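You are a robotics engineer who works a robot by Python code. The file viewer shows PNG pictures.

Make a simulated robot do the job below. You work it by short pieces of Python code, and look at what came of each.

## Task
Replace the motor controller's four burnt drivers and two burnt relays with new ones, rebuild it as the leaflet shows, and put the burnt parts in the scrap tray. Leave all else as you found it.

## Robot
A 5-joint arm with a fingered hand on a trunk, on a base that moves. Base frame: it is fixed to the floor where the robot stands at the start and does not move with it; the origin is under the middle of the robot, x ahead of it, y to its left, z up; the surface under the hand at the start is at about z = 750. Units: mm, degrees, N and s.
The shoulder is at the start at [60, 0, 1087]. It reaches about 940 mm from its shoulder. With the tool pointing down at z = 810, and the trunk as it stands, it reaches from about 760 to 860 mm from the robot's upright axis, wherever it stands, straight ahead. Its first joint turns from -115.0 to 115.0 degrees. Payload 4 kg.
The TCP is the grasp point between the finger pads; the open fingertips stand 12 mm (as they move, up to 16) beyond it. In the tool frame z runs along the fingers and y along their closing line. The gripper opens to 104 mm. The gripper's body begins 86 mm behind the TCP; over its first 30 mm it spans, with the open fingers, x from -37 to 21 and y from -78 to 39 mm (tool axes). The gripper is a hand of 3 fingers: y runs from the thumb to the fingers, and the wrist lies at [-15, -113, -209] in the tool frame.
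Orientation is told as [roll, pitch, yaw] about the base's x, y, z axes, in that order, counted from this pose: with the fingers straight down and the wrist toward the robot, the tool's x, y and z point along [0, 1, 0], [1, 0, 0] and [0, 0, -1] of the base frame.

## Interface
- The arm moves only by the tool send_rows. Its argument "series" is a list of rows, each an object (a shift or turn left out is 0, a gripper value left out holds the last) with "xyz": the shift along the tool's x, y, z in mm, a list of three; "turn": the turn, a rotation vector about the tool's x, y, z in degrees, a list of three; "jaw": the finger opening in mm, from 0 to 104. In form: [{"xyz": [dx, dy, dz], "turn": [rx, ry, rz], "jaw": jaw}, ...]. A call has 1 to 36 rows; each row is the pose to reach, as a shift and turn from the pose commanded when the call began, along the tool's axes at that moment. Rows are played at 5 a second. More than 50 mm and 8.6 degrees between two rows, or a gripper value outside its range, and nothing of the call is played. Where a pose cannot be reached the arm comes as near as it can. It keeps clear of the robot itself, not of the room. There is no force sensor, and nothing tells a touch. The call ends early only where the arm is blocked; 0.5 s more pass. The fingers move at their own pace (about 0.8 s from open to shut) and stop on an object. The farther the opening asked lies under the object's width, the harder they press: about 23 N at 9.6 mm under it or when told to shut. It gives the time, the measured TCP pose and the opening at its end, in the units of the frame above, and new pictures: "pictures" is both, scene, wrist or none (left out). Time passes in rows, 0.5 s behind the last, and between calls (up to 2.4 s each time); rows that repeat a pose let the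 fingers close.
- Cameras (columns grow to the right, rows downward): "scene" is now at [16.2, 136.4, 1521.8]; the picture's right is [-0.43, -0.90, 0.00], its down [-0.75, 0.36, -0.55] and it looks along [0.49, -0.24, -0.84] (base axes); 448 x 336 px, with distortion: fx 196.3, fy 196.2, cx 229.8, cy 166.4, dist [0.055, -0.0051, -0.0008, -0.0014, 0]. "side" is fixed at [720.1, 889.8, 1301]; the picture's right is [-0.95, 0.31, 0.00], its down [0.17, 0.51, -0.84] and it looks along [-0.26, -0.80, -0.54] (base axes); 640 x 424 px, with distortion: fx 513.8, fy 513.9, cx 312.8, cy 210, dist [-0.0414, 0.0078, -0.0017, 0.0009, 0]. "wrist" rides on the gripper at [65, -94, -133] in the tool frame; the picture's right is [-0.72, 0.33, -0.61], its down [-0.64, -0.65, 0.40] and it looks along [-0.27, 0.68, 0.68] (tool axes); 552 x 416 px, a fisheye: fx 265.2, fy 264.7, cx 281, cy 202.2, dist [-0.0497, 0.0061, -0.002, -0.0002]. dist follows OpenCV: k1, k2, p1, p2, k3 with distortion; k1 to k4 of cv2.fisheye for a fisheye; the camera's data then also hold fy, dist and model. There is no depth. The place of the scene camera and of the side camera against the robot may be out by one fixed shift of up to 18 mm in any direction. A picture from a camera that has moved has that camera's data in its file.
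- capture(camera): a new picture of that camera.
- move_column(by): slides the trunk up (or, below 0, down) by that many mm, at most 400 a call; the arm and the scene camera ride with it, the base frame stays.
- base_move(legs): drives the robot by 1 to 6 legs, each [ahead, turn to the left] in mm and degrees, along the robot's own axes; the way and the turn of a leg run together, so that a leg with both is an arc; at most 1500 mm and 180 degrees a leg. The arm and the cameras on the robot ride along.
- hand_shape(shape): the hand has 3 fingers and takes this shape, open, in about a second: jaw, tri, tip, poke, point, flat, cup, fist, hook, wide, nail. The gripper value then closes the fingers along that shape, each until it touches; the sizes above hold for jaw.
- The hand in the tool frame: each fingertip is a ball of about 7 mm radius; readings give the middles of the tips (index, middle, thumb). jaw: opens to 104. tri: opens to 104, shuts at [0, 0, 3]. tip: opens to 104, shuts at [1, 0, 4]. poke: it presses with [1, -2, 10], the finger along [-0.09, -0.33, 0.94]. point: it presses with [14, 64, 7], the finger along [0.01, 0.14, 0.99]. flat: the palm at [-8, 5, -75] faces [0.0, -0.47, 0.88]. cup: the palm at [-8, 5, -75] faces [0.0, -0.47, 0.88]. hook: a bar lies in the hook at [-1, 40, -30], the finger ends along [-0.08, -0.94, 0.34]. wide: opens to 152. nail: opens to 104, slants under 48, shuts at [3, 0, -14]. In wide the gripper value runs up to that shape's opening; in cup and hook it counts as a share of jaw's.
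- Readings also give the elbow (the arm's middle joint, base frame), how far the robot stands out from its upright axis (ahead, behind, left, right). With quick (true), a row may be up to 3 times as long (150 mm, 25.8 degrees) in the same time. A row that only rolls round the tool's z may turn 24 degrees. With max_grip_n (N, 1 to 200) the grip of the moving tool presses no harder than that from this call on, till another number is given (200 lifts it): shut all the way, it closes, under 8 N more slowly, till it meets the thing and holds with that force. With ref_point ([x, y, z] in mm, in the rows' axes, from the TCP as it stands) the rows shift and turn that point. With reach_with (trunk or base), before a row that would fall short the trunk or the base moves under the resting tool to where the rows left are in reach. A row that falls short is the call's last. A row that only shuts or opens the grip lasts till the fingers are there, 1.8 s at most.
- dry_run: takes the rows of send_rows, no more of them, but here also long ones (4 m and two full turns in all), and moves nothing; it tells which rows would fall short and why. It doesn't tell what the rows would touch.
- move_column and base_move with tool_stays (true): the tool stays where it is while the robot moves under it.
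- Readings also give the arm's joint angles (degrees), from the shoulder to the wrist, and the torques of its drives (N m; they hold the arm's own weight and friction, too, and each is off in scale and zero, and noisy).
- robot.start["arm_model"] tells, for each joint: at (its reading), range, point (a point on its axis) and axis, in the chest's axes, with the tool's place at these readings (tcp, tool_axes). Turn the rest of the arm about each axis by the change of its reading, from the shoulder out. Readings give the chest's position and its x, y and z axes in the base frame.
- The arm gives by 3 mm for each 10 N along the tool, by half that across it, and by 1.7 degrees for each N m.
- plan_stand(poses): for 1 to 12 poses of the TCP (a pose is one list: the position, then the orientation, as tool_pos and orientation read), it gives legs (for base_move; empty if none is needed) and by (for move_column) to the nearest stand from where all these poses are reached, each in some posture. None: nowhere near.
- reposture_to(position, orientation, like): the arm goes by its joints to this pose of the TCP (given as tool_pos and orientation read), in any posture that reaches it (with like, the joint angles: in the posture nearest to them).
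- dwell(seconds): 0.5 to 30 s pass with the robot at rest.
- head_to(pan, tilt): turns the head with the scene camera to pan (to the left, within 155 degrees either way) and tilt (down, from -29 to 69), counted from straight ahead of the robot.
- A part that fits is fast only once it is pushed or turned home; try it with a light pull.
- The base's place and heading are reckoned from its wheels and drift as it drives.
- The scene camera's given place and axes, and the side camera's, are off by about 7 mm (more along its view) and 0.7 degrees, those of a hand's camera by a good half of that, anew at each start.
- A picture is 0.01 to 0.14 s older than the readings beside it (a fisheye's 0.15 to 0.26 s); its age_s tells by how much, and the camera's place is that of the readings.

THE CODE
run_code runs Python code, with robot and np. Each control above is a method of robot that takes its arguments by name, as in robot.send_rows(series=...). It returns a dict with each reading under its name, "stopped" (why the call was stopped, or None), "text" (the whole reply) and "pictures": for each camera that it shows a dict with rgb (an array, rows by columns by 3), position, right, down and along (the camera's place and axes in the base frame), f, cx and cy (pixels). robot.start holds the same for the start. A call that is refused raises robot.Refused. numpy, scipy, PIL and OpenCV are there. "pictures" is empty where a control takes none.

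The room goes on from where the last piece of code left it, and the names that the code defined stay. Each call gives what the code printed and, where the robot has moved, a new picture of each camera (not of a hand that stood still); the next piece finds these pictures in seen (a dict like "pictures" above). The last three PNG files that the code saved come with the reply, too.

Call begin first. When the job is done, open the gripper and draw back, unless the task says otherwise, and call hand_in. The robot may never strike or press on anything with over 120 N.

Request:
begin()

```text
The code runs in /workdir/runs/start0.
time: 0.0
tool_pos: [389.9, -198.1, 954.1]
orientation: [0.5, 0.0, -34.0]
gripper_width: 103.6
shape: jaw
fingertips: [[6.1, 58.4, 3.3], [-10.7, 58.8, 4.3], [-0.4, -59.3, 1.1]]
joint angles: [33.3, -1.0, 0.0, 144.8, 0.0, -0.8, 0.9]
joint torques: [0.33, -6.39, -0.27, -7.22, -0.07, -0.62, 0.12]
elbow: [88.5, -16.6, 1430.6]
trunk travel left (down, up): [-600.0, 390.0]
robot x, y, heading: [-1.9, 2.4, -0.1]
stands out: [453.0, 286.0, 326.0, 326.0]
chest position: [0.1, 0.5, 1086.3]
chest axes: [[1.0, 0.0, 0.0], [0.0, 1.0, 0.0], [0.0, 0.0, 1.0]]
head pan, tilt: [-25.6, 56.8]
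at 0 s; pictures: scene, wrist, side
```

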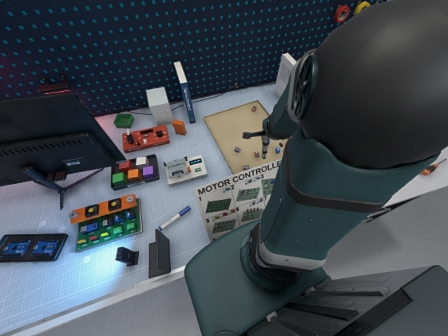

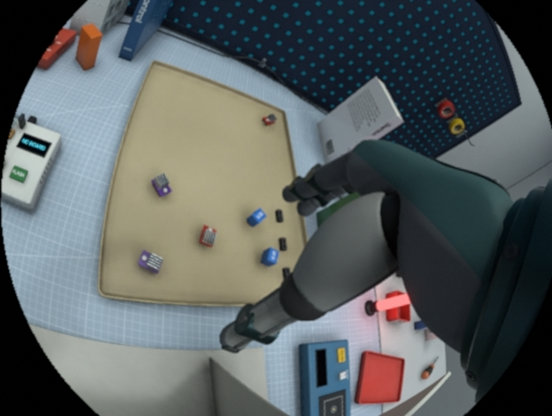

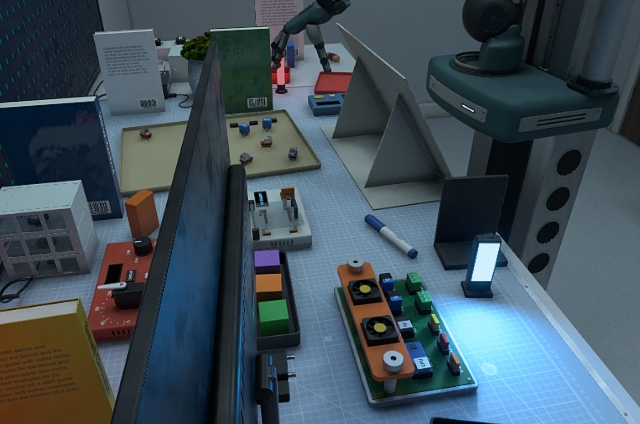

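```python
import numpy as np, cv2, time
from PIL import Image
print(robot.start.keys())
print(robot.start['arm_model'])
for k,p in robot.start['pictures'].items():
    print(k, {a:b for a,b in p.items() if a!='rgb'})
def save(img,name,scale=1,box=None):
    if isinstance(img,dict): img=img['rgb']
    if box: img=img[box[1]:box[3],box[0]:box[2]]
    img=cv2.resize(np.ascontiguousarray(img),None,fx=scale,fy=scale,interpolation=cv2.INTER_CUBIC)
    Image.fromarray(img).save(name)
P=robot.start['pictures']
save(P['scene'],'a.png',3)
save(P['side'],'b.png',2)
```

```text
dict_keys(['stopped', 'text', 'time', 'tool_pos', 'orientation', 'gripper_width', 'shape', 'fingertips', 'joint angles', 'joint torques', 'elbow', 'trunk travel left (down, up)', 'robot x, y, heading', 'stands out', 'chest position', 'chest axes', 'head pan, tilt', 'pictures', 'arm_model'])
{'at': [33.31, -0.97, 0.0, 144.79, 0.0, -0.82, 0.87], 'range': [[-112.0, 112.0], [-18.0, 155.0], [0.0, 0.0], [2.0, 147.0], [0.0, 0.0], [-115.0, 115.0], [-172.0, 172.0]], 'point': [[60.0, 0.0, -99.9], [60.0, 0.0, 0.1], [58.6, 0.9, 101.9], [86.4, -17.4, 340.0], [167.6, -70.8, 270.5], [286.6, -149.0, 75.8], [321.8, -172.1, 19.9]], 'axis': [[0.0, 0.0, -1.0], [0.5492, 0.8357, 0.0], [0.0, 0.0, 0.0], [0.5492, 0.8357, 0.0], [0.0, 0.0, 0.0], [0.5492, 0.8357, 0.0], [0.5029, -0.3305, -0.7987]], 'slides': [False, False, False, False, False, False, False], 'tcp': [390.1, -198.3, -133.3], 'tool_axes': [[0.5593, 0.8289, 0.0092], [0.829, -0.5593, -0.0002], [0.005, 0.0077, -1.0]]}
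scene {'position': array([  16.2,  136.4, 1521.8]), 'right': array([-0.4325, -0.9017,  0.    ]), 'down': array([-0.7547,  0.3619, -0.5472]), 'along': array([ 0.4934, -0.2367, -0.837 ]), 'f': 196.3, 'cx': 229.8, 'cy': 166.4, 'fy': 196.2, 'dist': array([ 0.055 , -0.0051, -0.0008, -0.0014,  0.    ]), 'model': 'radial', 'age_s': 0.047}
wrist {'position': array([ 347.5,  -93.2, 1087.5]), 'right': array([-0.1344, -0.7829,  0.6075]), 'down': array([-0.8976, -0.1636, -0.4094]), 'along': array([ 0.4199, -0.6003, -0.6807]), 'f': 265.2, 'cx': 281.0, 'cy': 202.2, 'fy': 264.7, 'dist': array([-0.0497,  0.0061, -0.002 , -0.0002]), 'model': 'fisheye', 'age_s': 0.194}
side {'position': array([ 720.1,  889.8, 1301. ]), 'right': array([-0.9515,  0.3076,  0.    ]), 'down': array([ 0.1664,  0.5146, -0.8411]), 'along': array([-0.2587, -0.8004, -0.5408]), 'f': 513.8, 'cx': 312.8, 'cy': 210.0, 'fy': 513.9, 'dist': array([-0.0414,  0.0078, -0.0017,  0.0009,  0.    ]), 'model': 'radial', 'age_s': 0.072}
at 0 s; pictures: a.png, b.png
```

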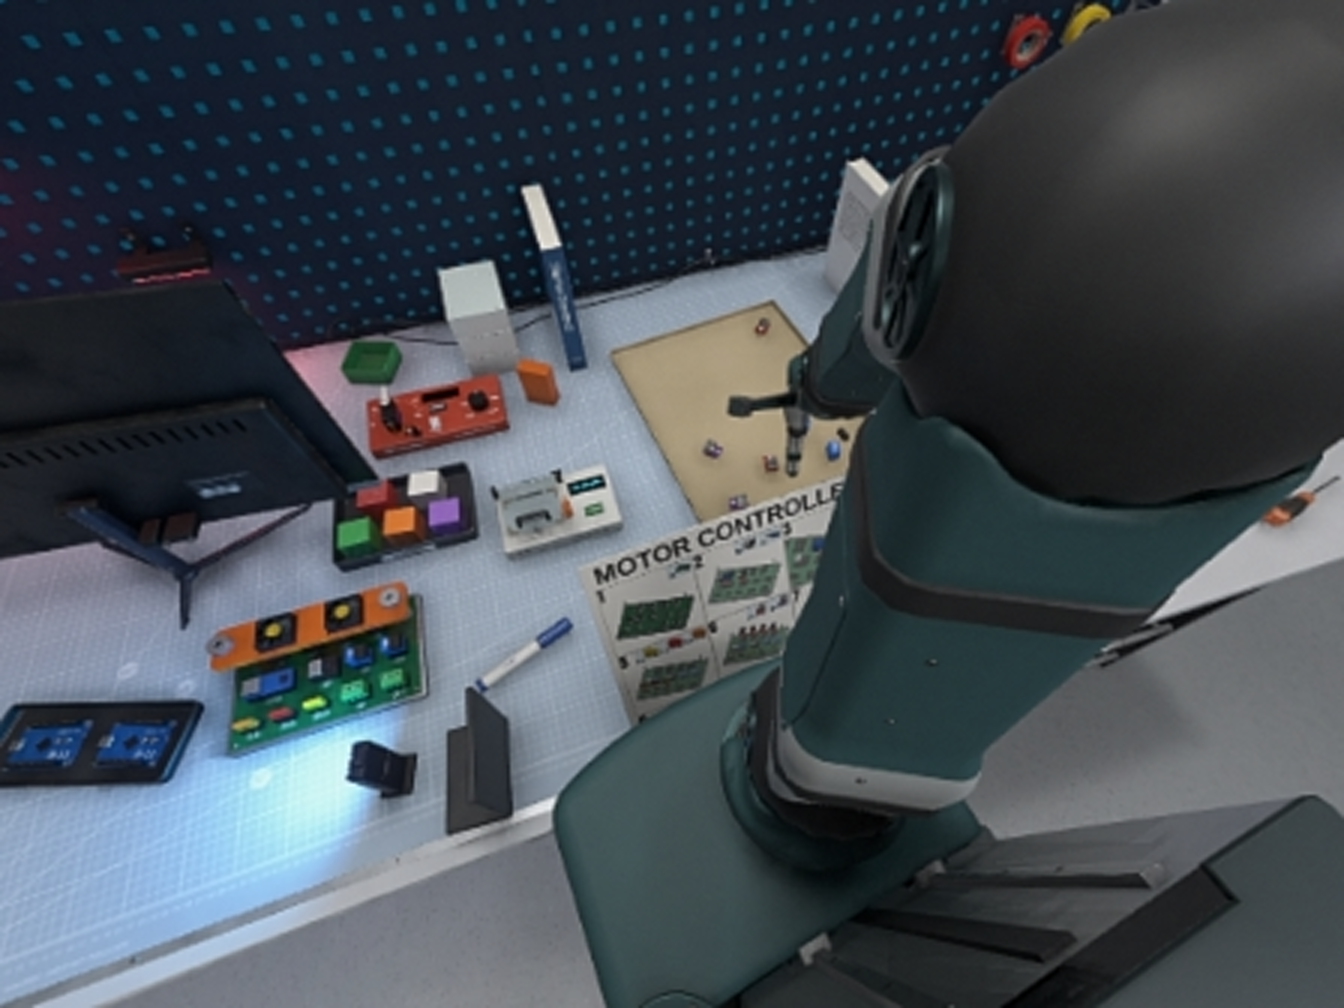

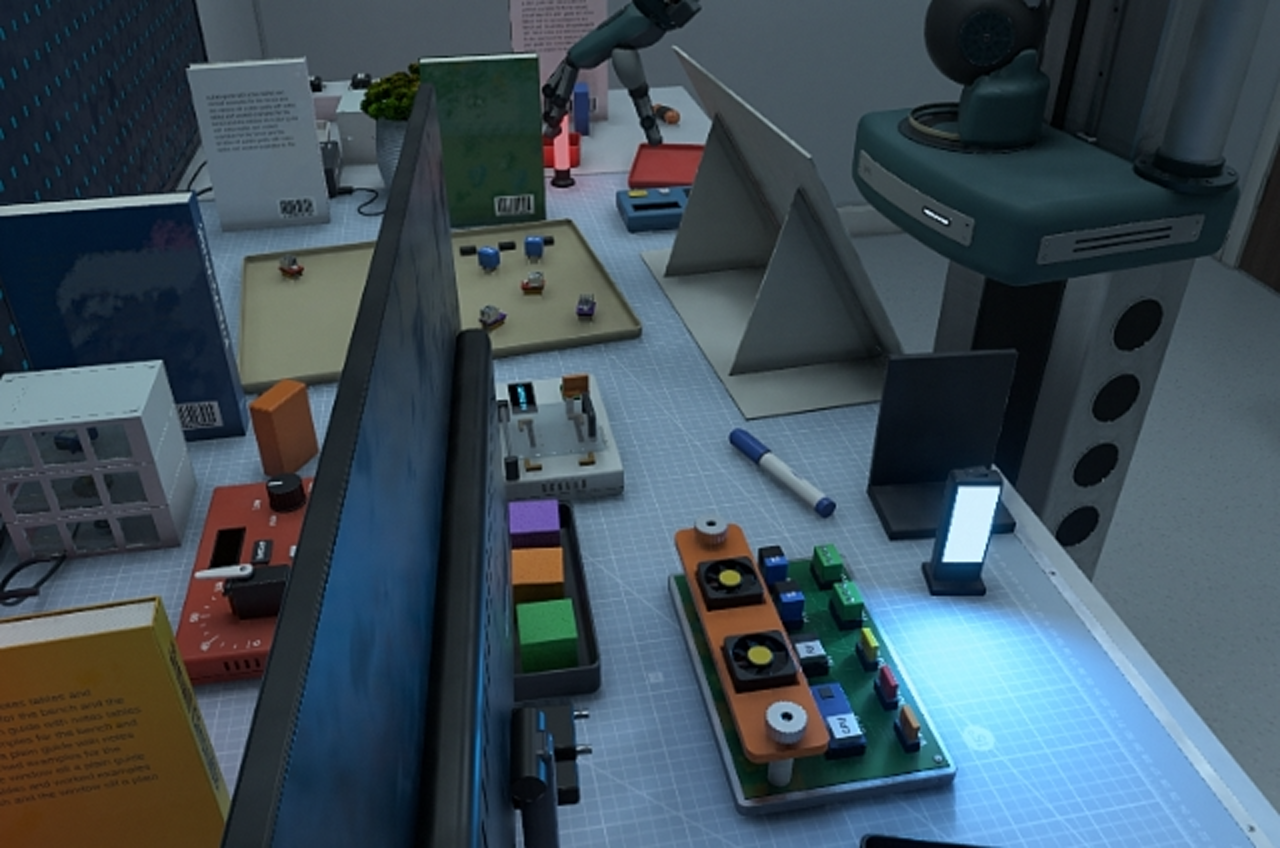

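```python
from scipy.spatial.transform import Rotation as Rot
def camR(c): 
    R=np.stack([c['right'],c['down'],c['along']],1).astype(float)
    u,s,vt=np.linalg.svd(R); return u@vt
def camK(c): return np.array([[c['f'],0,c['cx']],[0,c.get('fy',c['f']),c['cy']],[0,0,1.]])
def proj(c,X):
    X=np.asarray(X,float); sh=X.shape[:-1]
    Xc=(X.reshape(-1,3)-c['position'])@camR(c)
    d=c['dist']
    if c['model']=='fisheye':
        r=np.hypot(Xc[:,0],Xc[:,1]); th=np.arctan2(r,Xc[:,2])
        td=th*(1+d[0]*th**2+d[1]*th**4+d[2]*th**6+d[3]*th**8)
        s=td/np.maximum(r,1e-9); x=Xc[:,0]*s; y=Xc[:,1]*s
    else:
        z=np.maximum(Xc[:,2],1e-3)
        a=Xc[:,0]/z; b=Xc[:,1]/z; r2=a*a+b*b
        k=1+d[0]*r2+d[1]*r2**2+d[4]*r2**3
        x=a*k+2*d[2]*a*b+d[3]*(r2+2*a*a); y=b*k+d[2]*(r2+2*b*b)+2*d[3]*a*b
    return np.stack([c['f']*x+c['cx'],c['fy']*y+c['cy']],1).reshape(sh+(2,))
def ray(c,uv):
    uv=np.asarray(uv,float).reshape(-1,1,2)
    if c['model']=='fisheye':
        x=(uv[:,0,0]-c['cx'])/c['f']; y=(uv[:,0,1]-c['cy'])/c['fy']; td=np.hypot(x,y); th=td.copy(); d=c['dist']
        for i in range(20): th=td/(1+d[0]*th**2+d[1]*th**4+d[2]*th**6+d[3]*th**8)
        s=np.sin(th)/np.maximum(td,1e-9); v=np.stack([x*s,y*s,np.cos(th)],1)
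    else:
        p=cv2.undistortPoints(uv,camK(c),np.asarray(c['dist'],float))[:,0]
        v=np.c_[p,np.ones(len(p))]; v/=np.linalg.norm(v,axis=1)[:,None]
    return v@camR(c).T
def onz(c,uv,z):
    v=ray(c,uv); t=(z-c['position'][2])/v[:,2]
    o=c['position']+v*t[:,None]
    return o[0] if np.ndim(uv)==1 else o
def tri(obs):
    A=np.zeros((3,3)); b=np.zeros(3)
    for c,uv in obs:
        v=ray(c,uv)[0]; M=np.eye(3)-np.outer(v,v); A+=M; b+=M@c['position']
    X=np.linalg.solve(A,b)
    return X,[np.round(proj(c,X)-uv,1) for c,uv in obs]
def ortho(c,x0,x1,y0,y1,z,s=2.,grid=None):
    # top view: up = +x, left = +y
    xs=x1-(np.arange(int((x1-x0)*s))+.5)/s; ys=y1-(np.arange(int((y1-y0)*s))+.5)/s
    X,Y=np.meshgrid(xs,ys,indexing='ij')
    uv=proj(c,np.stack([X,Y,np.full_like(X,z)],-1)).astype(np.float32)
    im=cv2.remap(c['rgb'],uv[...,0],uv[...,1],cv2.INTER_CUBIC)
    if grid:
        for x in np.arange(np.ceil(x0/grid)*grid,x1,grid):
            r=int((x1-x)*s); cv2.line(im,(0,r),(12,r),(255,255,0),1); cv2.putText(im,'%d'%x,(14,r+4),0,.4,(255,255,0),1)
        for y in np.arange(np.ceil(y0/grid)*grid,y1,grid):
            r=int((y1-y)*s); cv2.line(im,(r,0),(r,12),(255,255,0),1); cv2.putText(im,'%d'%y,(r-12,24),0,.4,(255,255,0),1)
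    return im
np.set_printoptions(precision=2,suppress=True,linewidth=160)
S0=P['scene']; W0=P['wrist']; D0=P['side']
save(ortho(S0,100,900,-600,900,750,0.9,100),'a.png')
r=robot.head_to(pan=20,tilt=60); S1=r['pictures']['scene']
save(S1,'b.png',3)
r=robot.head_to(pan=-80,tilt=50); S2=r['pictures']['scene']
save(S2,'c.png',2)
```

```text
at 4 s; pictures: scene, wrist, side, a.png, b.png, c.png
```

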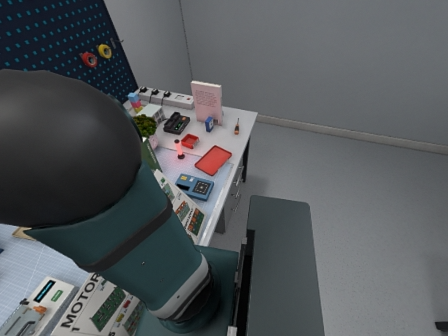

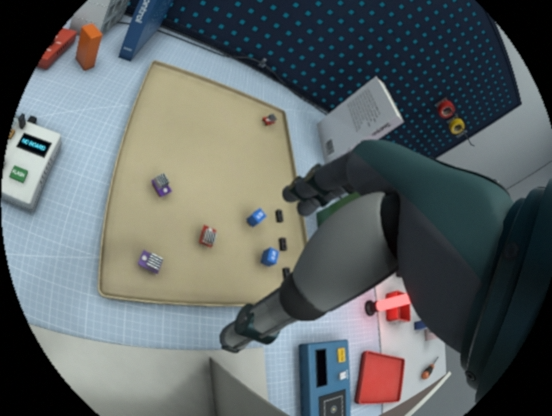

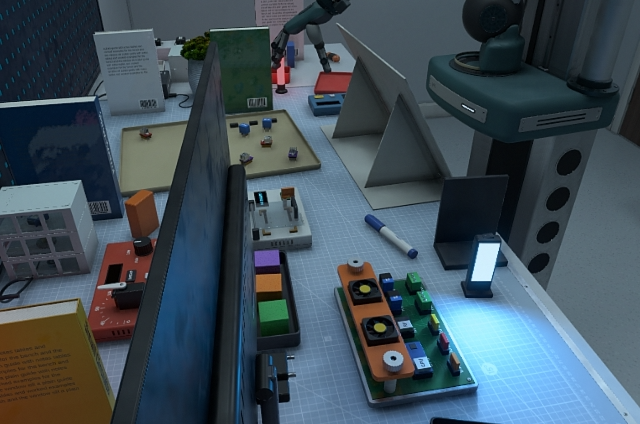

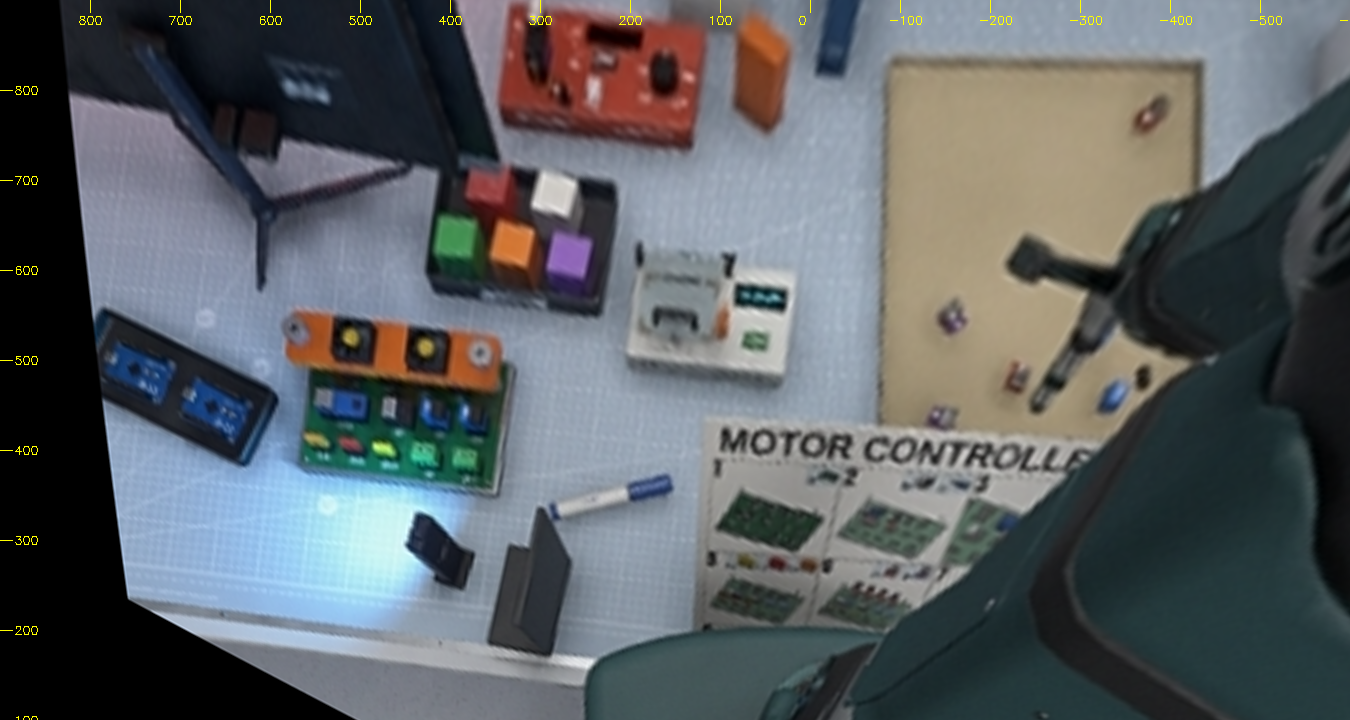

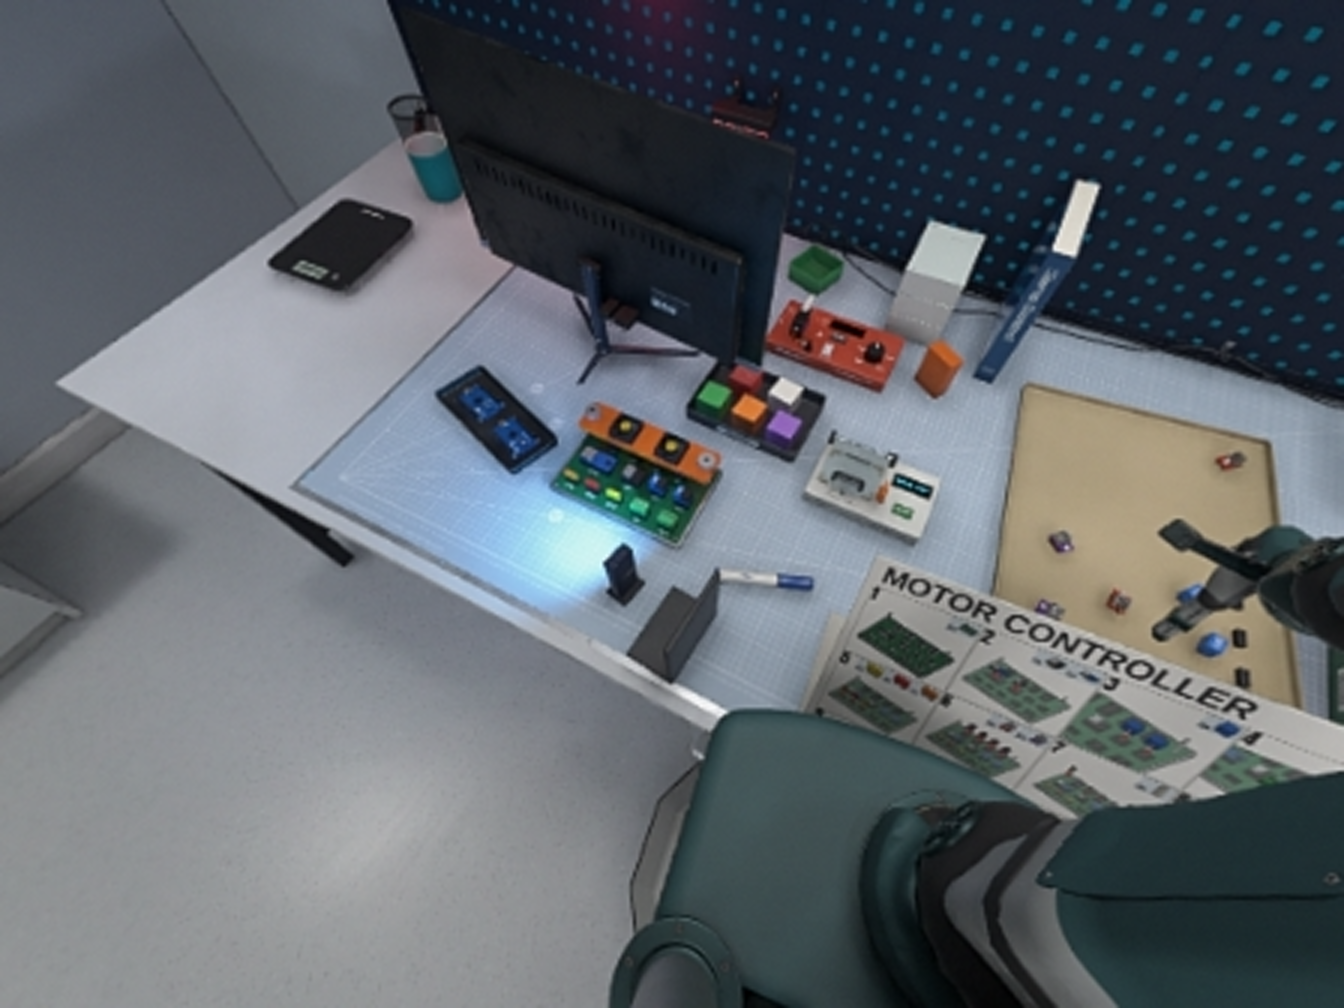

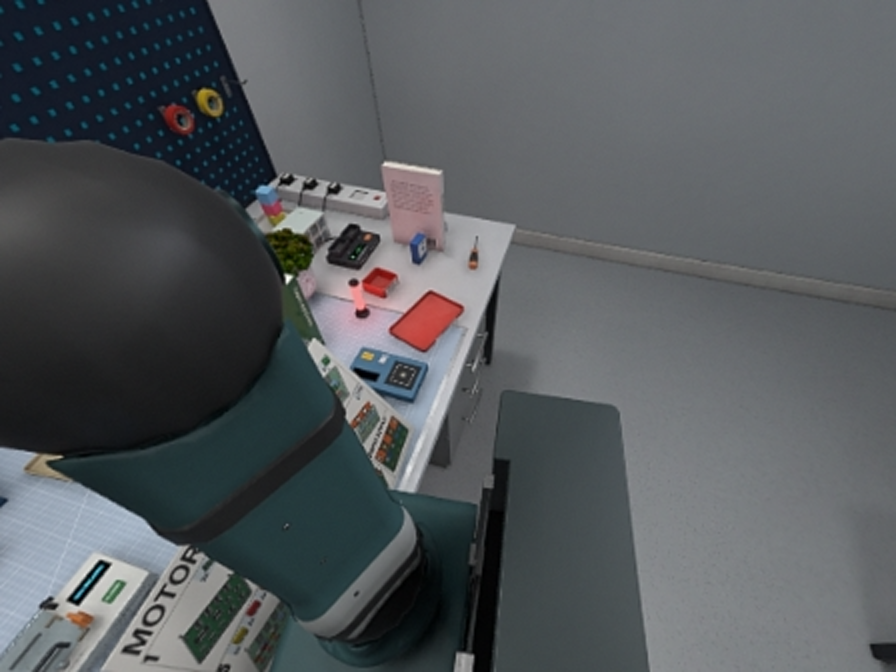

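```python
r=robot.head_to(pan=150,tilt=45); S3=r['pictures']['scene']
r=robot.head_to(pan=-150,tilt=45); S4=r['pictures']['scene']
r=robot.head_to(pan=85,tilt=50); S5=r['pictures']['scene']
save(np.hstack([S3['rgb'],S4['rgb'],S5['rgb']]),'a.png',1)
# leaflet top-left corner
print(tri([(S0,(578/3,566/3)),(S1,(878/3,556/3))]))
print(tri([(S0,(578/3,566/3)),(D0,(812/2,156/2))]))
print(onz(D0,(745/2,417/2),750),onz(D0,(641/2,253/2),750))
print(onz(S1,[(298/3,500/3),(690/3,720/3),(57/3,383/3)],750))
print(onz(S2,[(515/2,226/2),(425/2,470/2),(390/2,330/2),(430/2,292/2),(463/2,308/2),(425/2,351/2)],750))
print(r['text'])
```

```text
(array([ 259.43,  123.56, 1073.01]), [array([0.2, 0.4]), array([ 0.1, -0.4])])
(array([ 297.98,  119.09, 1012.95]), [array([ 0.4, -1.7]), array([2.5, 1.4])])
[341.65 105.75 750.  ] [ 311.06 -309.22  750.  ]
[[ 233.97  890.23  750.  ]
 [ 136.78  243.43  750.  ]
 [ 288.   1371.61  750.  ]]
[[  -32.91 -1054.94   750.  ]
 [   75.43  -199.7    750.  ]
 [  249.64  -542.32   750.  ]
 [  178.21  -698.78   750.  ]
 [   75.38  -653.32   750.  ]
 [  144.17  -490.9    750.  ]]
time: 15.6
tool_pos: [389.9, -198.1, 954.1]
orientation: [0.5, 0.0, -34.0]
gripper_width: 103.6
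shape: jaw
fingertips: [[6.1, 58.4, 3.3], [-10.7, 58.8, 4.3], [-0.4, -59.3, 1.1]]
joint angles: [33.3, -1.0, 0.0, 144.8, 0.0, -0.8, 0.9]
joint torques: [0.2, -6.34, -0.22, -7.19, -0.09, -0.64, 0.12]
elbow: [88.5, -16.6, 1430.6]
trunk travel left (down, up): [-600.0, 390.0]
robot x, y, heading: [-1.9, 2.4, -0.1]
stands out: [453.0, 286.0, 326.0, 326.0]
chest position: [0.1, 0.5, 1086.3]
chest axes: [[1.0, 0.0, 0.0], [0.0, 1.0, 0.0], [0.0, 0.0, 1.0]]
head pan, tilt: [84.9, 50.0]
at 16 s; pictures: scene, wrist, side, a.png
```

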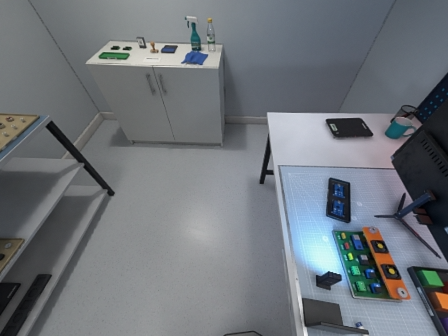

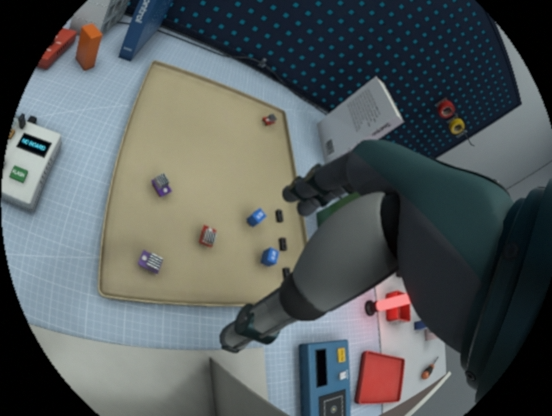

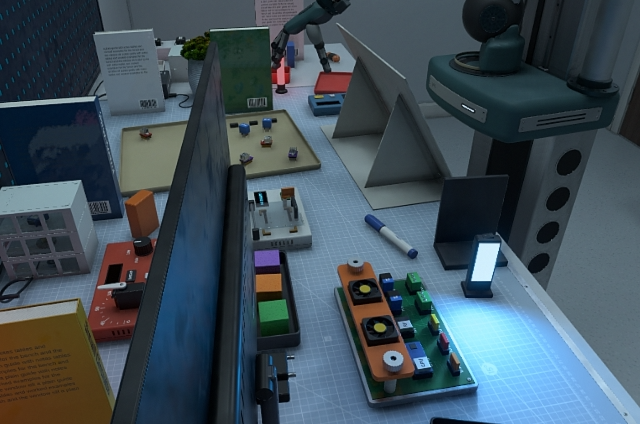

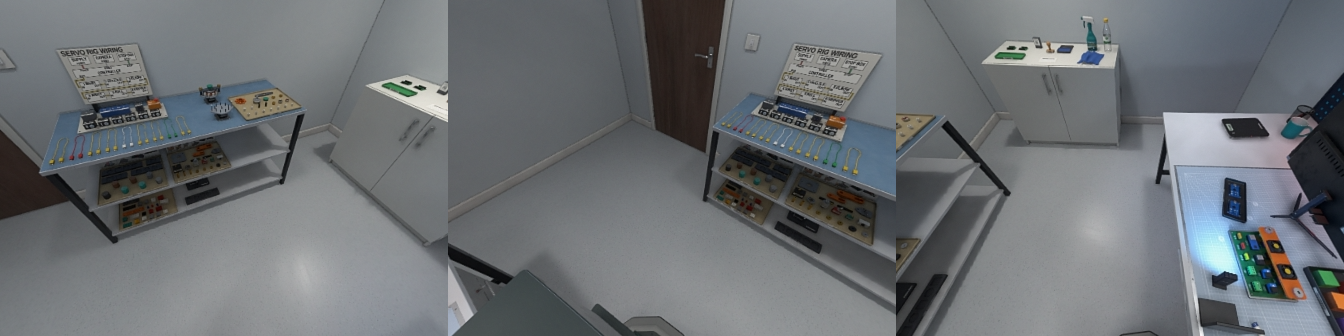

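```python
print('shelf legs',onz(S3,[(114,241),(282,183)],0), 'top',onz(S3,[(40,172),(307,111)],850))
print('shelf legs',onz(S4,[(706-448,200)],0),onz(S5,[(1007-896,193)],0),'table leg',onz(S5,[(1158-896,183)],0))
print('cabinet',onz(S5,[(1025-896,144),(1119-896,146)],0))
print('wall',onz(S4,[(450-448,220),(632-448,120)],0))
print('table leg/drawers',onz(S2,[(490/2,362/2),(448/2,465/2)],0))
AM=robot.start['arm_model']
AX=np.array(AM['axis']); PT=np.array(AM['point']); Q0=np.array(AM['at'])
R0=np.array(AM['tool_axes']).T; u,s,vt=np.linalg.svd(R0); R0=u@vt
T0=np.array(AM['tcp'])
JI=[0,1,3,5,6]
def fk(q,pts=False):
    R=np.eye(3); t=np.zeros(3); out=[]
    for j in JI:
        a=AX[j]/np.linalg.norm(AX[j]); Rj=Rot.from_rotvec(a*np.radians(q[j]-Q0[j])).as_matrix()
        out.append(R@PT[j]+t)
        t=R@(PT[j]-Rj@PT[j])+t; R=R@Rj
    if pts: return R@T0+t,R@R0,out
    return R@T0+t,R@R0
RB=np.array([[0,1,0],[1,0,0],[0,0,-1.]]).T
def o2R(o): return Rot.from_euler('xyz',o,degrees=True).as_matrix()@RB
def R2o(R): return Rot.from_matrix(R@RB.T).as_euler('xyz',degrees=True)
print(o2R([0.5,0,-34]),R0)
print('roll axis in tool',R0.T@AX[6],'wrist in tool',R0.T@(PT[5]-T0),R0.T@(PT[6]-T0))
print(np.linalg.norm(PT[3]-PT[1]),np.linalg.norm(PT[5]-PT[3]))
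print(fk([0,0,0,0,0,0,0],True))
print(fk([0,90,0,0,0,0,0],True))
```

```text
shelf legs [[-1212.14  -214.64     0.  ]
 [-1002.29  1332.48     0.  ]] top [[-1148.44  -209.62   850.  ]
 [ -939.56  1288.66   850.  ]]
shelf legs [[-1222.68  -188.29     0.  ]] [[-1026.7   1328.85     0.  ]] table leg [[ 348.59 1313.34    0.  ]]
cabinet [[-1019.52  1965.98     0.  ]
 [   12.9   1847.88     0.  ]]
wall [[    8.02 -1964.06     0.  ]
 [-1967.9  -1683.88     0.  ]]
table leg/drawers [[    2.67 -1027.98     0.  ]
 [  104.81  -503.08     0.  ]]
[[ 0.56  0.83  0.  ]
 [ 0.83 -0.56  0.01]
 [ 0.01  0.   -1.  ]] [[ 0.56  0.83  0.  ]
 [ 0.83 -0.56  0.01]
 [ 0.01 -0.   -1.  ]]
roll axis in tool [-0.   0.6  0.8] wrist in tool [ -15.1  -113.41 -209.23] [ -15.07  -71.3  -153.33]
341.36744132972024 356.6514264656739
(array([ 95.32,  15.04, 929.44]), array([[-0. , -0.8,  0.6],
       [ 1. ,  0. ,  0. ],
       [-0. ,  0.6,  0.8]]), [array([ 60. ,   0. , -99.9]), array([60. ,  0. ,  0.1]), array([ 97.37,  -0.04, 339.42]), array([ 59.95,  -0.07, 694.1 ]), array([ 59.97,  -0.04, 764.08])])
(array([989.34,  15.01, -35.22]), array([[ 0. ,  0.6,  0.8],
       [ 1. , -0. ,  0. ],
       [ 0. ,  0.8, -0.6]]), [array([ 60. ,   0. , -99.9]), array([60. ,  0. ,  0.1]), array([399.32,  -0.05, -37.27]), array([754.  ,  -0.09,   0.15]), array([823.98,  -0.07,   0.13])])
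at 16 s; pictures: none, as the robot has not moved
```

```python
LOG=[]
def upd(r,show=False):
    global st
    st=r; LOG.append({k:v for k,v in r.items() if k!='pictures'})
    if r.get('stopped'): print('STOPPED:',r['stopped'])
    if show: print(r['text'])
    return r
def brief(r=None):
    r=r or st
    print('t',r['time'],'pos',r['tool_pos'],'ori',r['orientation'],'w',r['gripper_width'],r['shape'],'q',r['joint angles'],'base',r['robot x, y, heading'],'chest',r['chest position'])
upd(robot.move_column(by=220)); brief()
upd(robot.head_to(pan=0,tilt=50))
upd(robot.base_move(legs=[[-500,0]]),True)
save(st['pictures']['scene'],'a.png',3)
```

```text
t 18.8 pos [389.5, -197.5, 1172.3] ori [0.5, 0.0, -34.0] w 103.6 jaw q [33.3, -1.3, 0.0, 144.7, 0.0, -0.4, 0.9] base [-1.9, 2.4, -0.1] chest [-0.7, -0.3, 1304.6]
time: 24.0
tool_pos: [-111.6, -199.0, 1173.6]
orientation: [0.6, -0.1, -33.4]
gripper_width: 103.6
shape: jaw
fingertips: [[6.1, 58.4, 3.3], [-10.7, 58.8, 4.3], [-0.4, -59.3, 1.1]]
joint angles: [33.3, -1.4, 0.0, 144.7, 0.0, -0.3, 0.9]
joint torques: [0.12, -6.45, -0.16, -7.04, -0.08, -0.73, 0.13]
elbow: [-416.7, -17.7, 1644.8]
trunk travel left (down, up): [-818.0, 172.0]
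robot x, y, heading: [-503.5, -4.5, 0.7]
stands out: [453.0, 286.0, 326.0, 326.0]
chest position: [-503.7, -3.9, 1304.9]
chest axes: [[0.9999, 0.0103, 0.0005], [-0.0103, 0.9999, 0.0], [-0.0005, 0.0, 1.0]]
head pan, tilt: [0.1, 50.0]
at 24 s; pictures: scene, wrist, side, a.png
```

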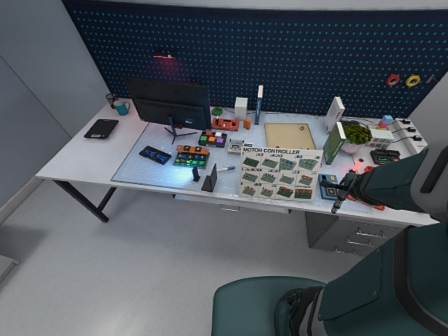

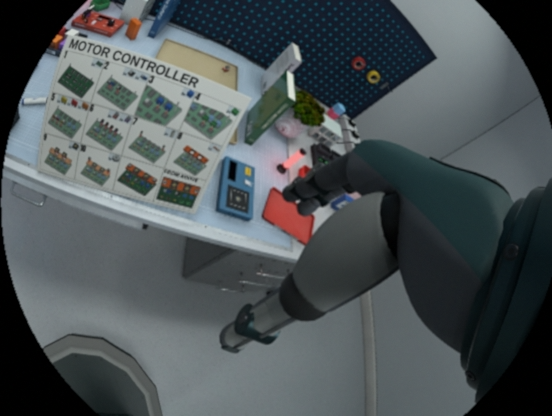

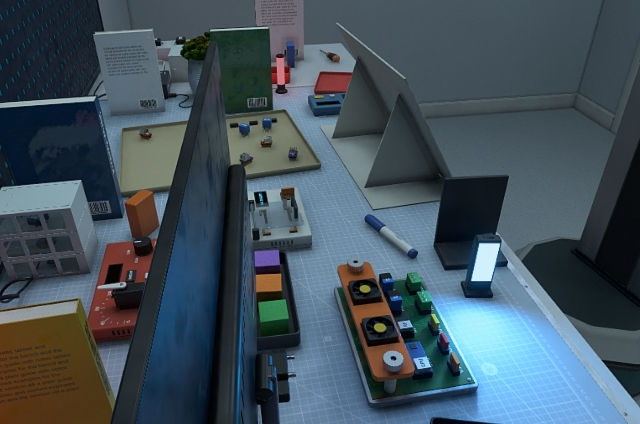

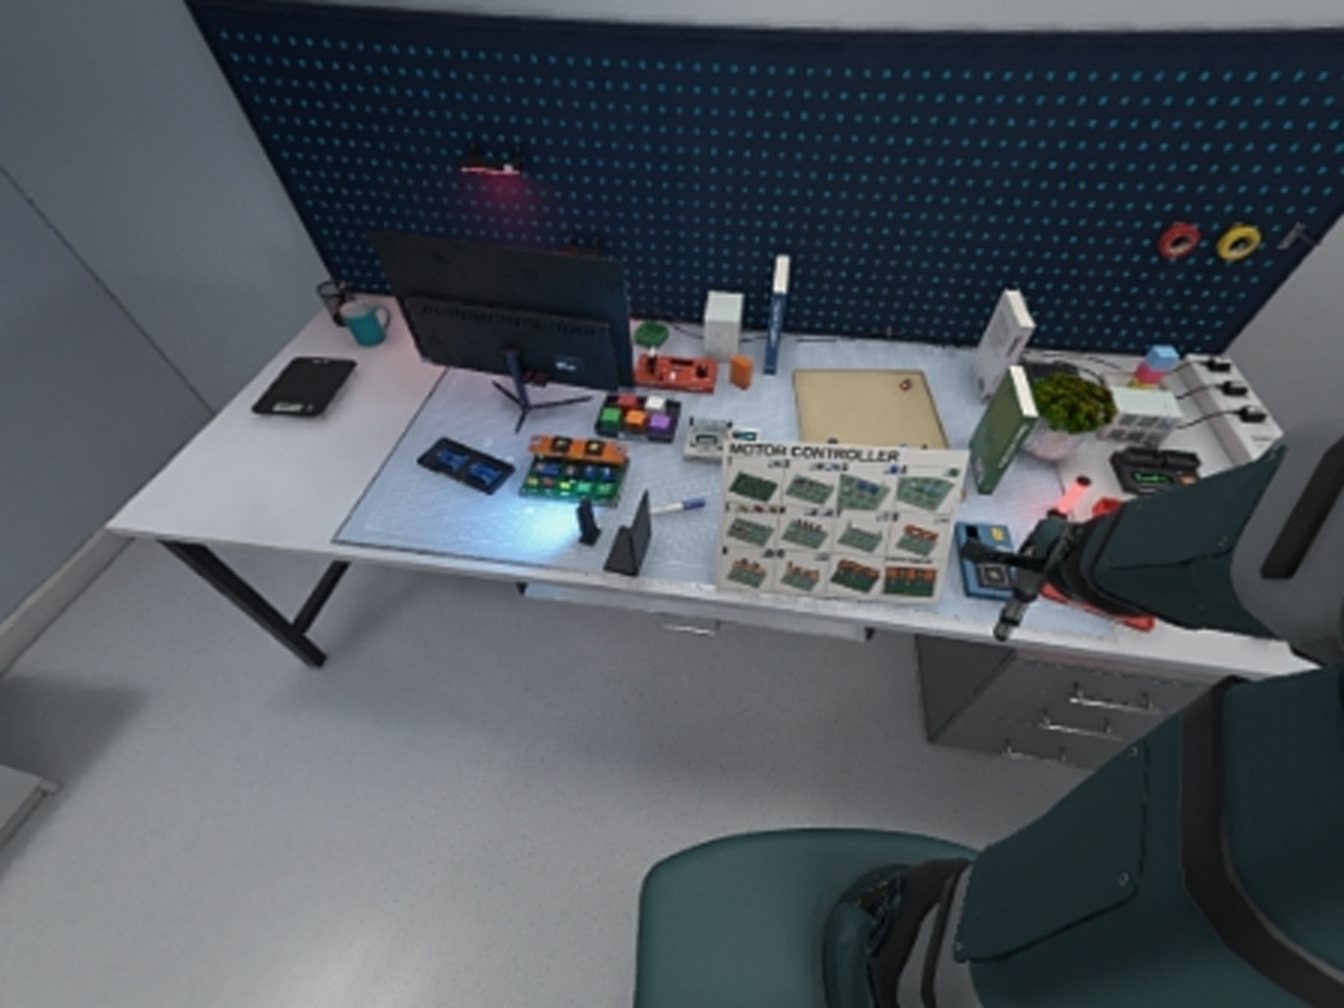

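```python
S6=seen['scene']; W6=seen['wrist']
for n,a,b in [('TL',(727/3,441/3),(66,33)),('TR',(966/3,449/3),(250,97)),('BR',(937/3,603/3),(190,215)),('BL',(718/3,590/3),(38,170))]:
    print(n,tri([(S6,a),(W6,b)]))
print(tri([(S6,(727/3,441/3)),(W6,(66,33)),(D0,(812/2,156/2)),(S0,(578/3,566/3))]))
print(tri([(S6,(966/3,449/3)),(W6,(250,97)),(D0,(673/2,46/2))]))
from scipy.optimize import least_squares
def chest(r=None):
    r=r or st
    A=np.array(r['chest axes']).T; u,s,vt=np.linalg.svd(A)
    return np.array(r['chest position']),u@vt
def tool(r=None):
    r=r or st
    return np.array(r['tool_pos']),o2R(r['orientation'])
def fkw(q,ch=None):
    c,C=ch or chest(); p,R=fk(q); return c+C@p,C@R
LO=np.array(AM['range'])[:,0]; HI=np.array(AM['range'])[:,1]
def q7(x):
    q=np.zeros(7); q[JI]=x; return q
def solve(res,q0=None):
    q0=np.array(st['joint angles'] if q0 is None else q0,float)
    x0=np.clip(q0[JI],LO[JI]+.6,HI[JI]-.6)
    s=least_squares(lambda x:res(q7(x)),x0,bounds=(LO[JI]+.5,HI[JI]-.5))
    return q7(s.x),s.fun
p,R=tool(); print(fkw(st['joint angles']),p,R)
CAMP=R.T@(W6['position']-p); CAMR=R.T@camR(W6); print(CAMP,CAMR)
```

```text
TL (array([ 273.32,  110.63, 1022.4 ]), [array([ 0.1, -0.2]), array([-0.3,  0.4])])
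TR (array([ 284.44, -318.5 ,  994.13]), [array([ 0.4, -0.1]), array([-0.8, -0.1])])
BR (array([  59.53, -256.97,  840.13]), [array([-0., -0.]), array([0., 0.])])
BL (array([136.83, 119.42, 748.08]), [array([-0. , -0.2]), array([-0. ,  0.5])])
(array([ 293.93,  115.59, 1009.94]), [array([-1.1, -1.2]), array([1.6, 0.2]), array([3.5, 2.3]), array([ 2.1, -0.6])])
(array([ 269.88, -310.46, 1009.  ]), [array([ 0.7, -0.1]), array([ 0.1, -1.7]), array([0.9, 1.7])])
(array([-111.6 , -198.01, 1174.21]), array([[ 0.55,  0.83,  0.01],
       [ 0.83, -0.55,  0.01],
       [ 0.01,  0.  , -1.  ]])) [-111.6 -199.  1173.6] [[ 0.55  0.83  0.01]
 [ 0.83 -0.55  0.01]
 [ 0.01  0.   -1.  ]]
[  62.81  -95.01 -132.32] [[-0.72 -0.64 -0.27]
 [ 0.33 -0.65  0.68]
 [-0.61  0.4   0.68]]
at 24 s; pictures: none, as the robot has not moved
```

```python
def relrow(p0,R0_,p,R,jaw=None):
    d={'xyz':[float(v) for v in R0_.T@(p-p0)],'turn':[float(v) for v in Rot.from_matrix(R0_.T@R).as_rotvec(degrees=True)]}
    if jaw is not None: d['jaw']=float(jaw)
    return d
def movej(q,jaw=None,mm=35,deg=6.5,pictures='none',**kw):
    q=np.array(q,float)
    for it in range(5):
        qa=np.array(st['joint angles']); p0,Ra=fk(qa)
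        n=1
        while True:
            ps=[fk(qa+(q-qa)*i/n) for i in range(n+1)]
            if all(np.linalg.norm(ps[i+1][0]-ps[i][0])<=mm and np.degrees(Rot.from_matrix(ps[i][1].T@ps[i+1][1]).magnitude())<=deg for i in range(n)): break
            n+=1
        rows=[relrow(p0,Ra,p,R,jaw) for p,R in ps[1:]]
        r=upd(robot.send_rows(series=rows[:36],pictures=pictures,**kw))
        if r['stopped'] or n<=36: break
    return r
# spheres of the hand in the tool frame (closed or nearly closed fingers)
HS=[((0,0,0),16),((0,20,-30),28),((0,-25,-35),24),((-3,10,-65),34),((-3,-35,-75),30),((-8,-25,-105),42),((-15,-55,-130),42),((-15,-80,-165),42),((-15,-113,-209),50),((63,-95,-132),26),((25,-88,-150),22)]
HC=np.array([h[0] for h in HS],float); HR=np.array([h[1] for h in HS],float)
def spheres(q,ch=None):
    c,C=ch or chest(); p,R,J=fk(q,True)
    X=[p+HC@R.T]; rr=[HR]
    t=np.linspace(0,1,6)[:,None]
    X.append(J[2]*(1-t)+J[3]*t); rr.append(np.full(6,60.))
    X.append(J[1]*(1-t)+J[2]*t); rr.append(np.full(6,70.))
    return np.vstack(X)@C.T+c,np.concatenate(rr)
LTL=np.array([290,116,1010.]); LTR=np.array([268,-312,1008.]); LBL=np.array([135,120,755.])
LU=LTR-LTL; LV=LBL-LTL; LN=np.cross(LV,LU); LN/=np.linalg.norm(LN); LN*=np.sign(LN[2]); print(LN)
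def wcam(q,ch=None):
    p,R=fkw(q,ch); Rc=R@CAMR
    c=dict(W6); c.update(position=p+R@CAMP,right=Rc[:,0],down=Rc[:,1],along=Rc[:,2]); return c
def leafview(u,v,dist,q0,px=(170,190),ch=None,clear=35):
    T=LTL+u*LU+v*LV
    def res(q):
        c=wcam(q,ch); X,rr=spheres(q,ch)
        d=c['position']-T
        return np.r_[(d@LN-dist)*.5,(d-LN*(d@LN))*.25,(proj(c,T)-px)*.15,np.minimum((X-LTL)@LN-rr-clear,0)*3,np.minimum(X[:,2]-rr-750-clear,0)*3]
    q,f=solve(res,q0); c=wcam(q,ch); X,rr=spheres(q,ch)
    return q,(round(float(f@f)),np.round(c['position']-T),np.round(proj(c,T)),round(float(((X-LTL)@LN-rr).min())),round(float((X[:,2]-rr).min())))
ch=chest()
for dz in [0,-150,-300]:
  for q0 in [[0,30,0,100,0,0,0],[0,30,0,100,0,-40,90],[0,30,0,100,0,-40,-90]]:
    for (u,v) in [(.25,.3),(.75,.8)]:
        print(dz,u,v,*leafview(u,v,150,q0,ch=(ch[0]+[0,0,dz],ch[1])))
```

```text
[-0.85  0.04  0.52]
0 0.25 0.3 [ -3.7   67.48   0.    97.39   0.   -74.72 -82.14] (175, array([-153.,    5.,   53.]), array([116., 160.]), 35, 960)
0 0.75 0.8 [ 31.67  83.29   0.    88.67   0.   -47.02  10.99] (250, array([-141.,   22.,  103.]), array([128., 154.]), 34, 785)
0 0.25 0.3 [ -1.24  67.14   0.    97.78   0.   -11.86 116.82] (175, array([-119.,   -3.,  110.]), array([116., 160.]), 35, 849)
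0 0.75 0.8 [ 31.67  83.29   0.    88.67   0.   -47.02  10.99] (250, array([-141.,   22.,  103.]), array([128., 154.]), 34, 785)
0 0.25 0.3 [ -3.7   67.48   0.    97.39   0.   -74.72 -82.13] (175, array([-153.,    5.,   53.]), array([116., 160.]), 35, 960)
0 0.75 0.8 [ 26.54  85.05   0.    89.33   0.   -76.51 -31.12] (175, array([-143.,   36.,   67.]), array([116., 160.]), 35, 845)
-150 0.25 0.3 [ -1.24  44.51   0.   109.11   0.    -0.56 116.82] (175, array([-119.,   -3.,  110.]), array([116., 160.]), 35, 849)
-150 0.75 0.8 [ 31.67  58.93   0.   107.74   0.   -41.73  11.  ] (250, array([-141.,   22.,  103.]), array([128., 154.]), 34, 785)
-150 0.25 0.3 [ -1.24  44.51   0.   109.11   0.    -0.56 116.82] (175, array([-119.,   -3.,  110.]), array([116., 160.]), 35, 849)
-150 0.75 0.8 [ 31.67  58.93   0.   107.74   0.   -41.73  11.  ] (250, array([-141.,   22.,  103.]), array([128., 154.]), 34, 785)
-150 0.25 0.3 [ -3.7   44.85   0.   108.84   0.   -63.54 -82.14] (175, array([-153.,    5.,   53.]), array([116., 160.]), 35, 960)
-150 0.75 0.8 [ 26.53  60.4    0.   109.37   0.   -71.91 -31.14] (175, array([-143.,   36.,   67.]), array([116., 160.]), 35, 845)
-300 0.25 0.3 [ -3.7   25.76   0.   109.69   0.   -45.3  -82.13] (175, array([-153.,    5.,   53.]), array([116., 160.]), 35, 935)
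-300 0.75 0.8 [ 26.53  36.62   0.   118.91   0.   -57.67 -31.15] (175, array([-143.,   36.,   67.]), array([116., 160.]), 35, 845)
-300 0.25 0.3 [ -1.24  25.45   0.   109.83   0.    17.78 116.82] (175, array([-119.,   -3.,  110.]), array([116., 160.]), 35, 849)
-300 0.75 0.8 [ 31.67  35.95   0.   116.21   0.   -27.21  11.  ] (250, array([-141.,   22.,  103.]), array([128., 154.]), 34, 785)
-300 0.25 0.3 [ -3.7   25.76   0.   109.69   0.   -45.3  -82.13] (175, array([-153.,    5.,   53.]), array([116., 160.]), 35, 935)
-300 0.75 0.8 [ 26.53  36.62   0.   118.91   0.   -57.67 -31.15] (175, array([-143.,   36.,   67.]), array([116., 160.]), 35, 845)
at 24 s; pictures: none, as the robot has not moved
```

```python
def pathclear(q):
    qa=np.array(st['joint angles']); m=1e9; mz=1e9
    for t in np.linspace(0,1,30):
        X,rr=spheres(qa+(q-qa)*t); m=min(m,((X-LTL)@LN-rr).min()); mz=min(mz,(X[:,2]-rr).min())
    return round(m),round(mz)
def rect(c,u0,u1,v0,v1,s=3):
    w=int((u1-u0)*np.linalg.norm(LU)*s); h=int((v1-v0)*np.linalg.norm(LV)*s)
    U,V=np.meshgrid(np.linspace(u0,u1,w),np.linspace(v0,v1,h))
    uv=proj(c,LTL+U[...,None]*LU+V[...,None]*LV).astype(np.float32)
    return cv2.remap(c['rgb'],uv[...,0],uv[...,1],cv2.INTER_LANCZOS4)
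def cap(cam='wrist'):
    r=robot.capture(camera=cam); return r['pictures'][cam]
q,info=leafview(.5,.5,250,[10,60,0,100,0,-60,-40],px=(190,190)); print(q,info,pathclear(q))
upd(movej(q,jaw=0),True)
robot.dwell(seconds=.5)
W=cap(); LW=[W]
save(rect(W,-.05,1.05,-.05,1.05,2.8),'a.png')
```

```text
[   0.43   65.47    0.    112.17    0.    -54.32 -151.3 ] (0, array([-213.,   10.,  130.]), array([190., 190.]), 73, 904) (73, 904)
time: 30.1
tool_pos: [142.8, -33.0, 951.2]
orientation: [-90.6, 66.3, 72.9]
gripper_width: 0.0
shape: jaw
fingertips: [[6.6, 2.3, 4.7], [-8.9, 0.2, 2.7], [0.0, -2.6, 0.9]]
joint angles: [0.3, 65.1, 0.0, 112.3, 0.0, -54.2, -151.3]
joint torques: [0.0, -15.8, -0.33, -2.72, -0.06, -0.88, 0.06]
elbow: [-119.6, -5.5, 1413.9]
joints allow a turn about the tool's z of: [0.0, 0.0]
trunk travel left (down, up): [-818.0, 172.0]
robot x, y, heading: [-503.4, -4.5, 0.7]
stands out: [663.0, 286.0, 326.0, 326.0]
chest position: [-503.9, -5.8, 1304.6]
chest axes: [[0.9999, 0.01, -0.0001], [-0.01, 0.9999, 0.0], [0.0001, 0.0, 1.0]]
head pan, tilt: [0.1, 50.0]
at 31 s; pictures: scene, wrist, side, a.png
```

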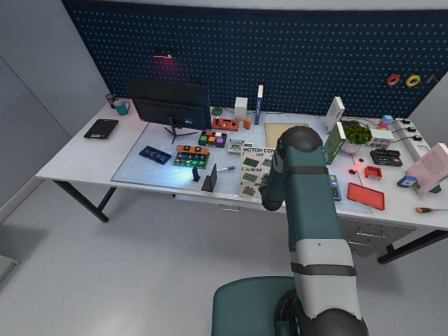

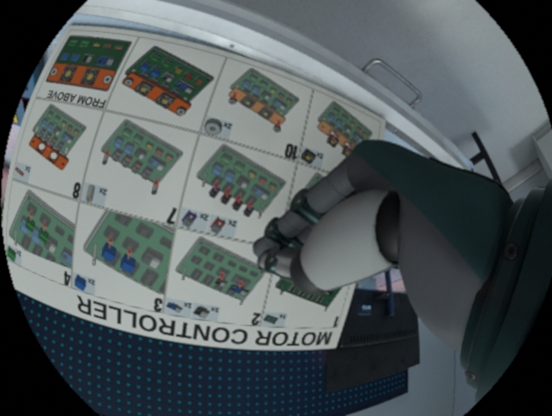

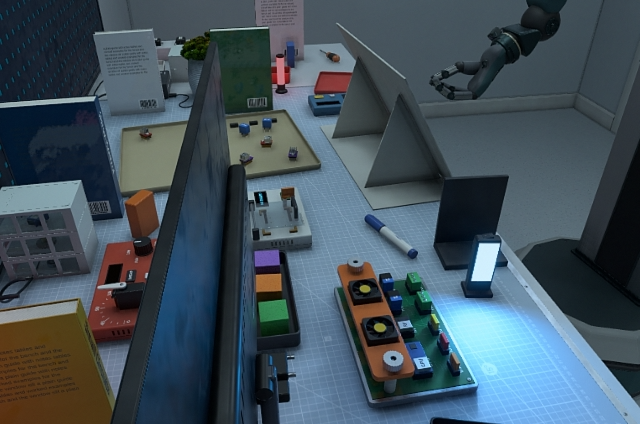

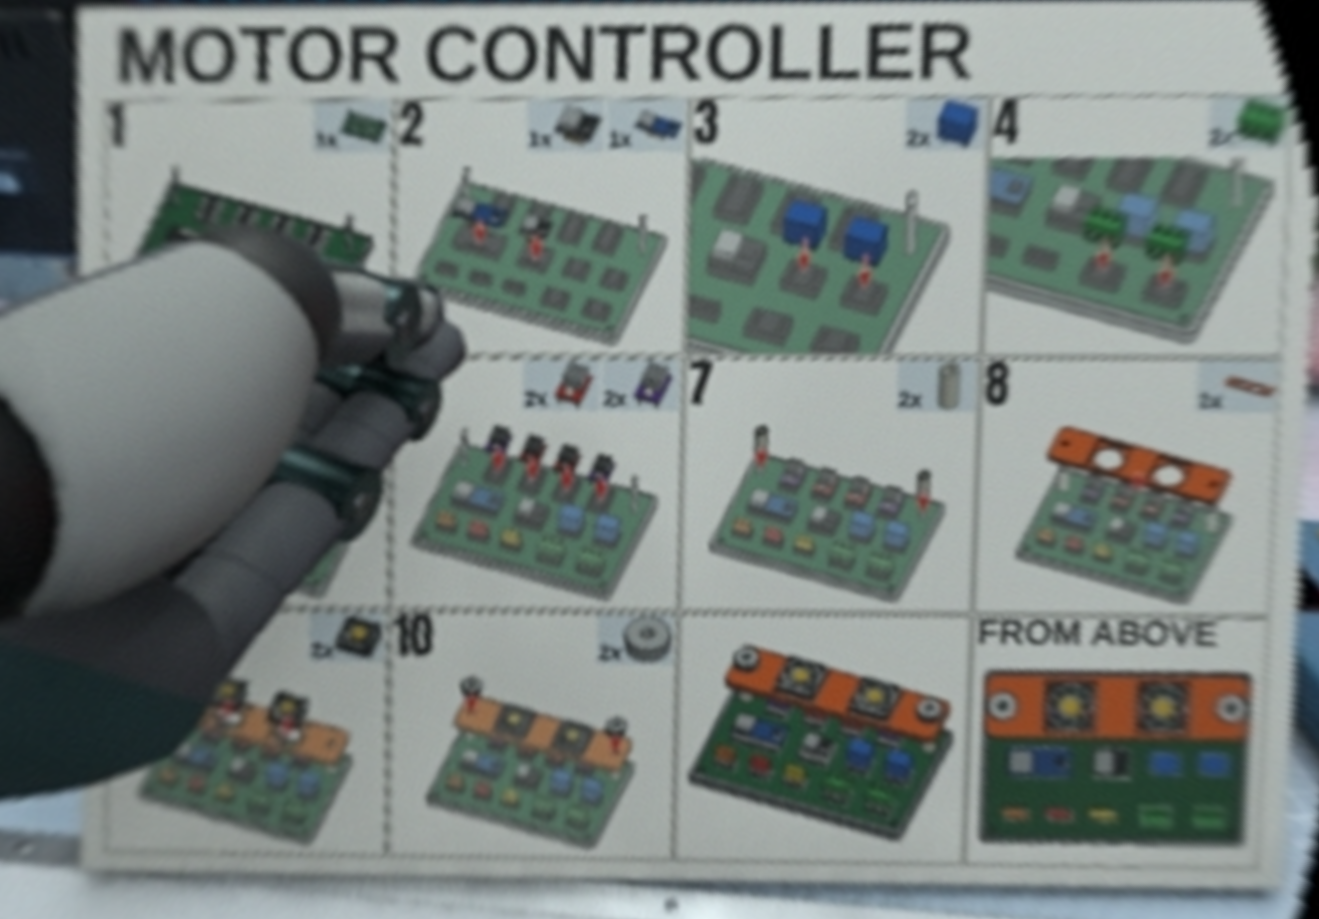

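```python
def leafshot(u,v,dist,px=(120,150),n=3):
    q,info=leafview(u,v,dist,st['joint angles'],px=px,clear=30); pc=pathclear(q); print(q,info,pc)
    assert pc[0]>15 and pc[1]>775
    movej(q); robot.dwell(seconds=.5)
    Ws=[cap() for i in range(n)]; W=dict(Ws[0]); W['rgb']=np.mean([w['rgb'] for w in Ws],0).astype(np.uint8)
    LW.append(W); return W
W=leafshot(.38,.52,110); save(rect(W,.22,.54,.36,.72,8),'a.png')
W=leafshot(.63,.52,110); save(rect(W,.47,.79,.36,.72,8),'b.png')
W=leafshot(.63,.22,110); save(rect(W,.47,.79,.06,.42,8),'c.png')
```

```text
[  2.26  82.59   0.    87.37   0.   -95.23 -78.46] (119, array([-114.,    8.,   31.]), array([ 81., 125.]), 30, 882) (26, 882)
[ 14.99  82.43   0.    85.5    0.   -91.85 -63.44] (119, array([-112.,   18.,   33.]), array([ 81., 125.]), 30, 883) (26, 880)
[ 13.86  73.16   0.    85.9    0.   -83.23 -64.79] (119, array([-113.,   17.,   33.]), array([ 81., 125.]), 30, 959) (27, 882)
at 38 s; pictures: scene, wrist, side, a.png, b.png, c.png
```

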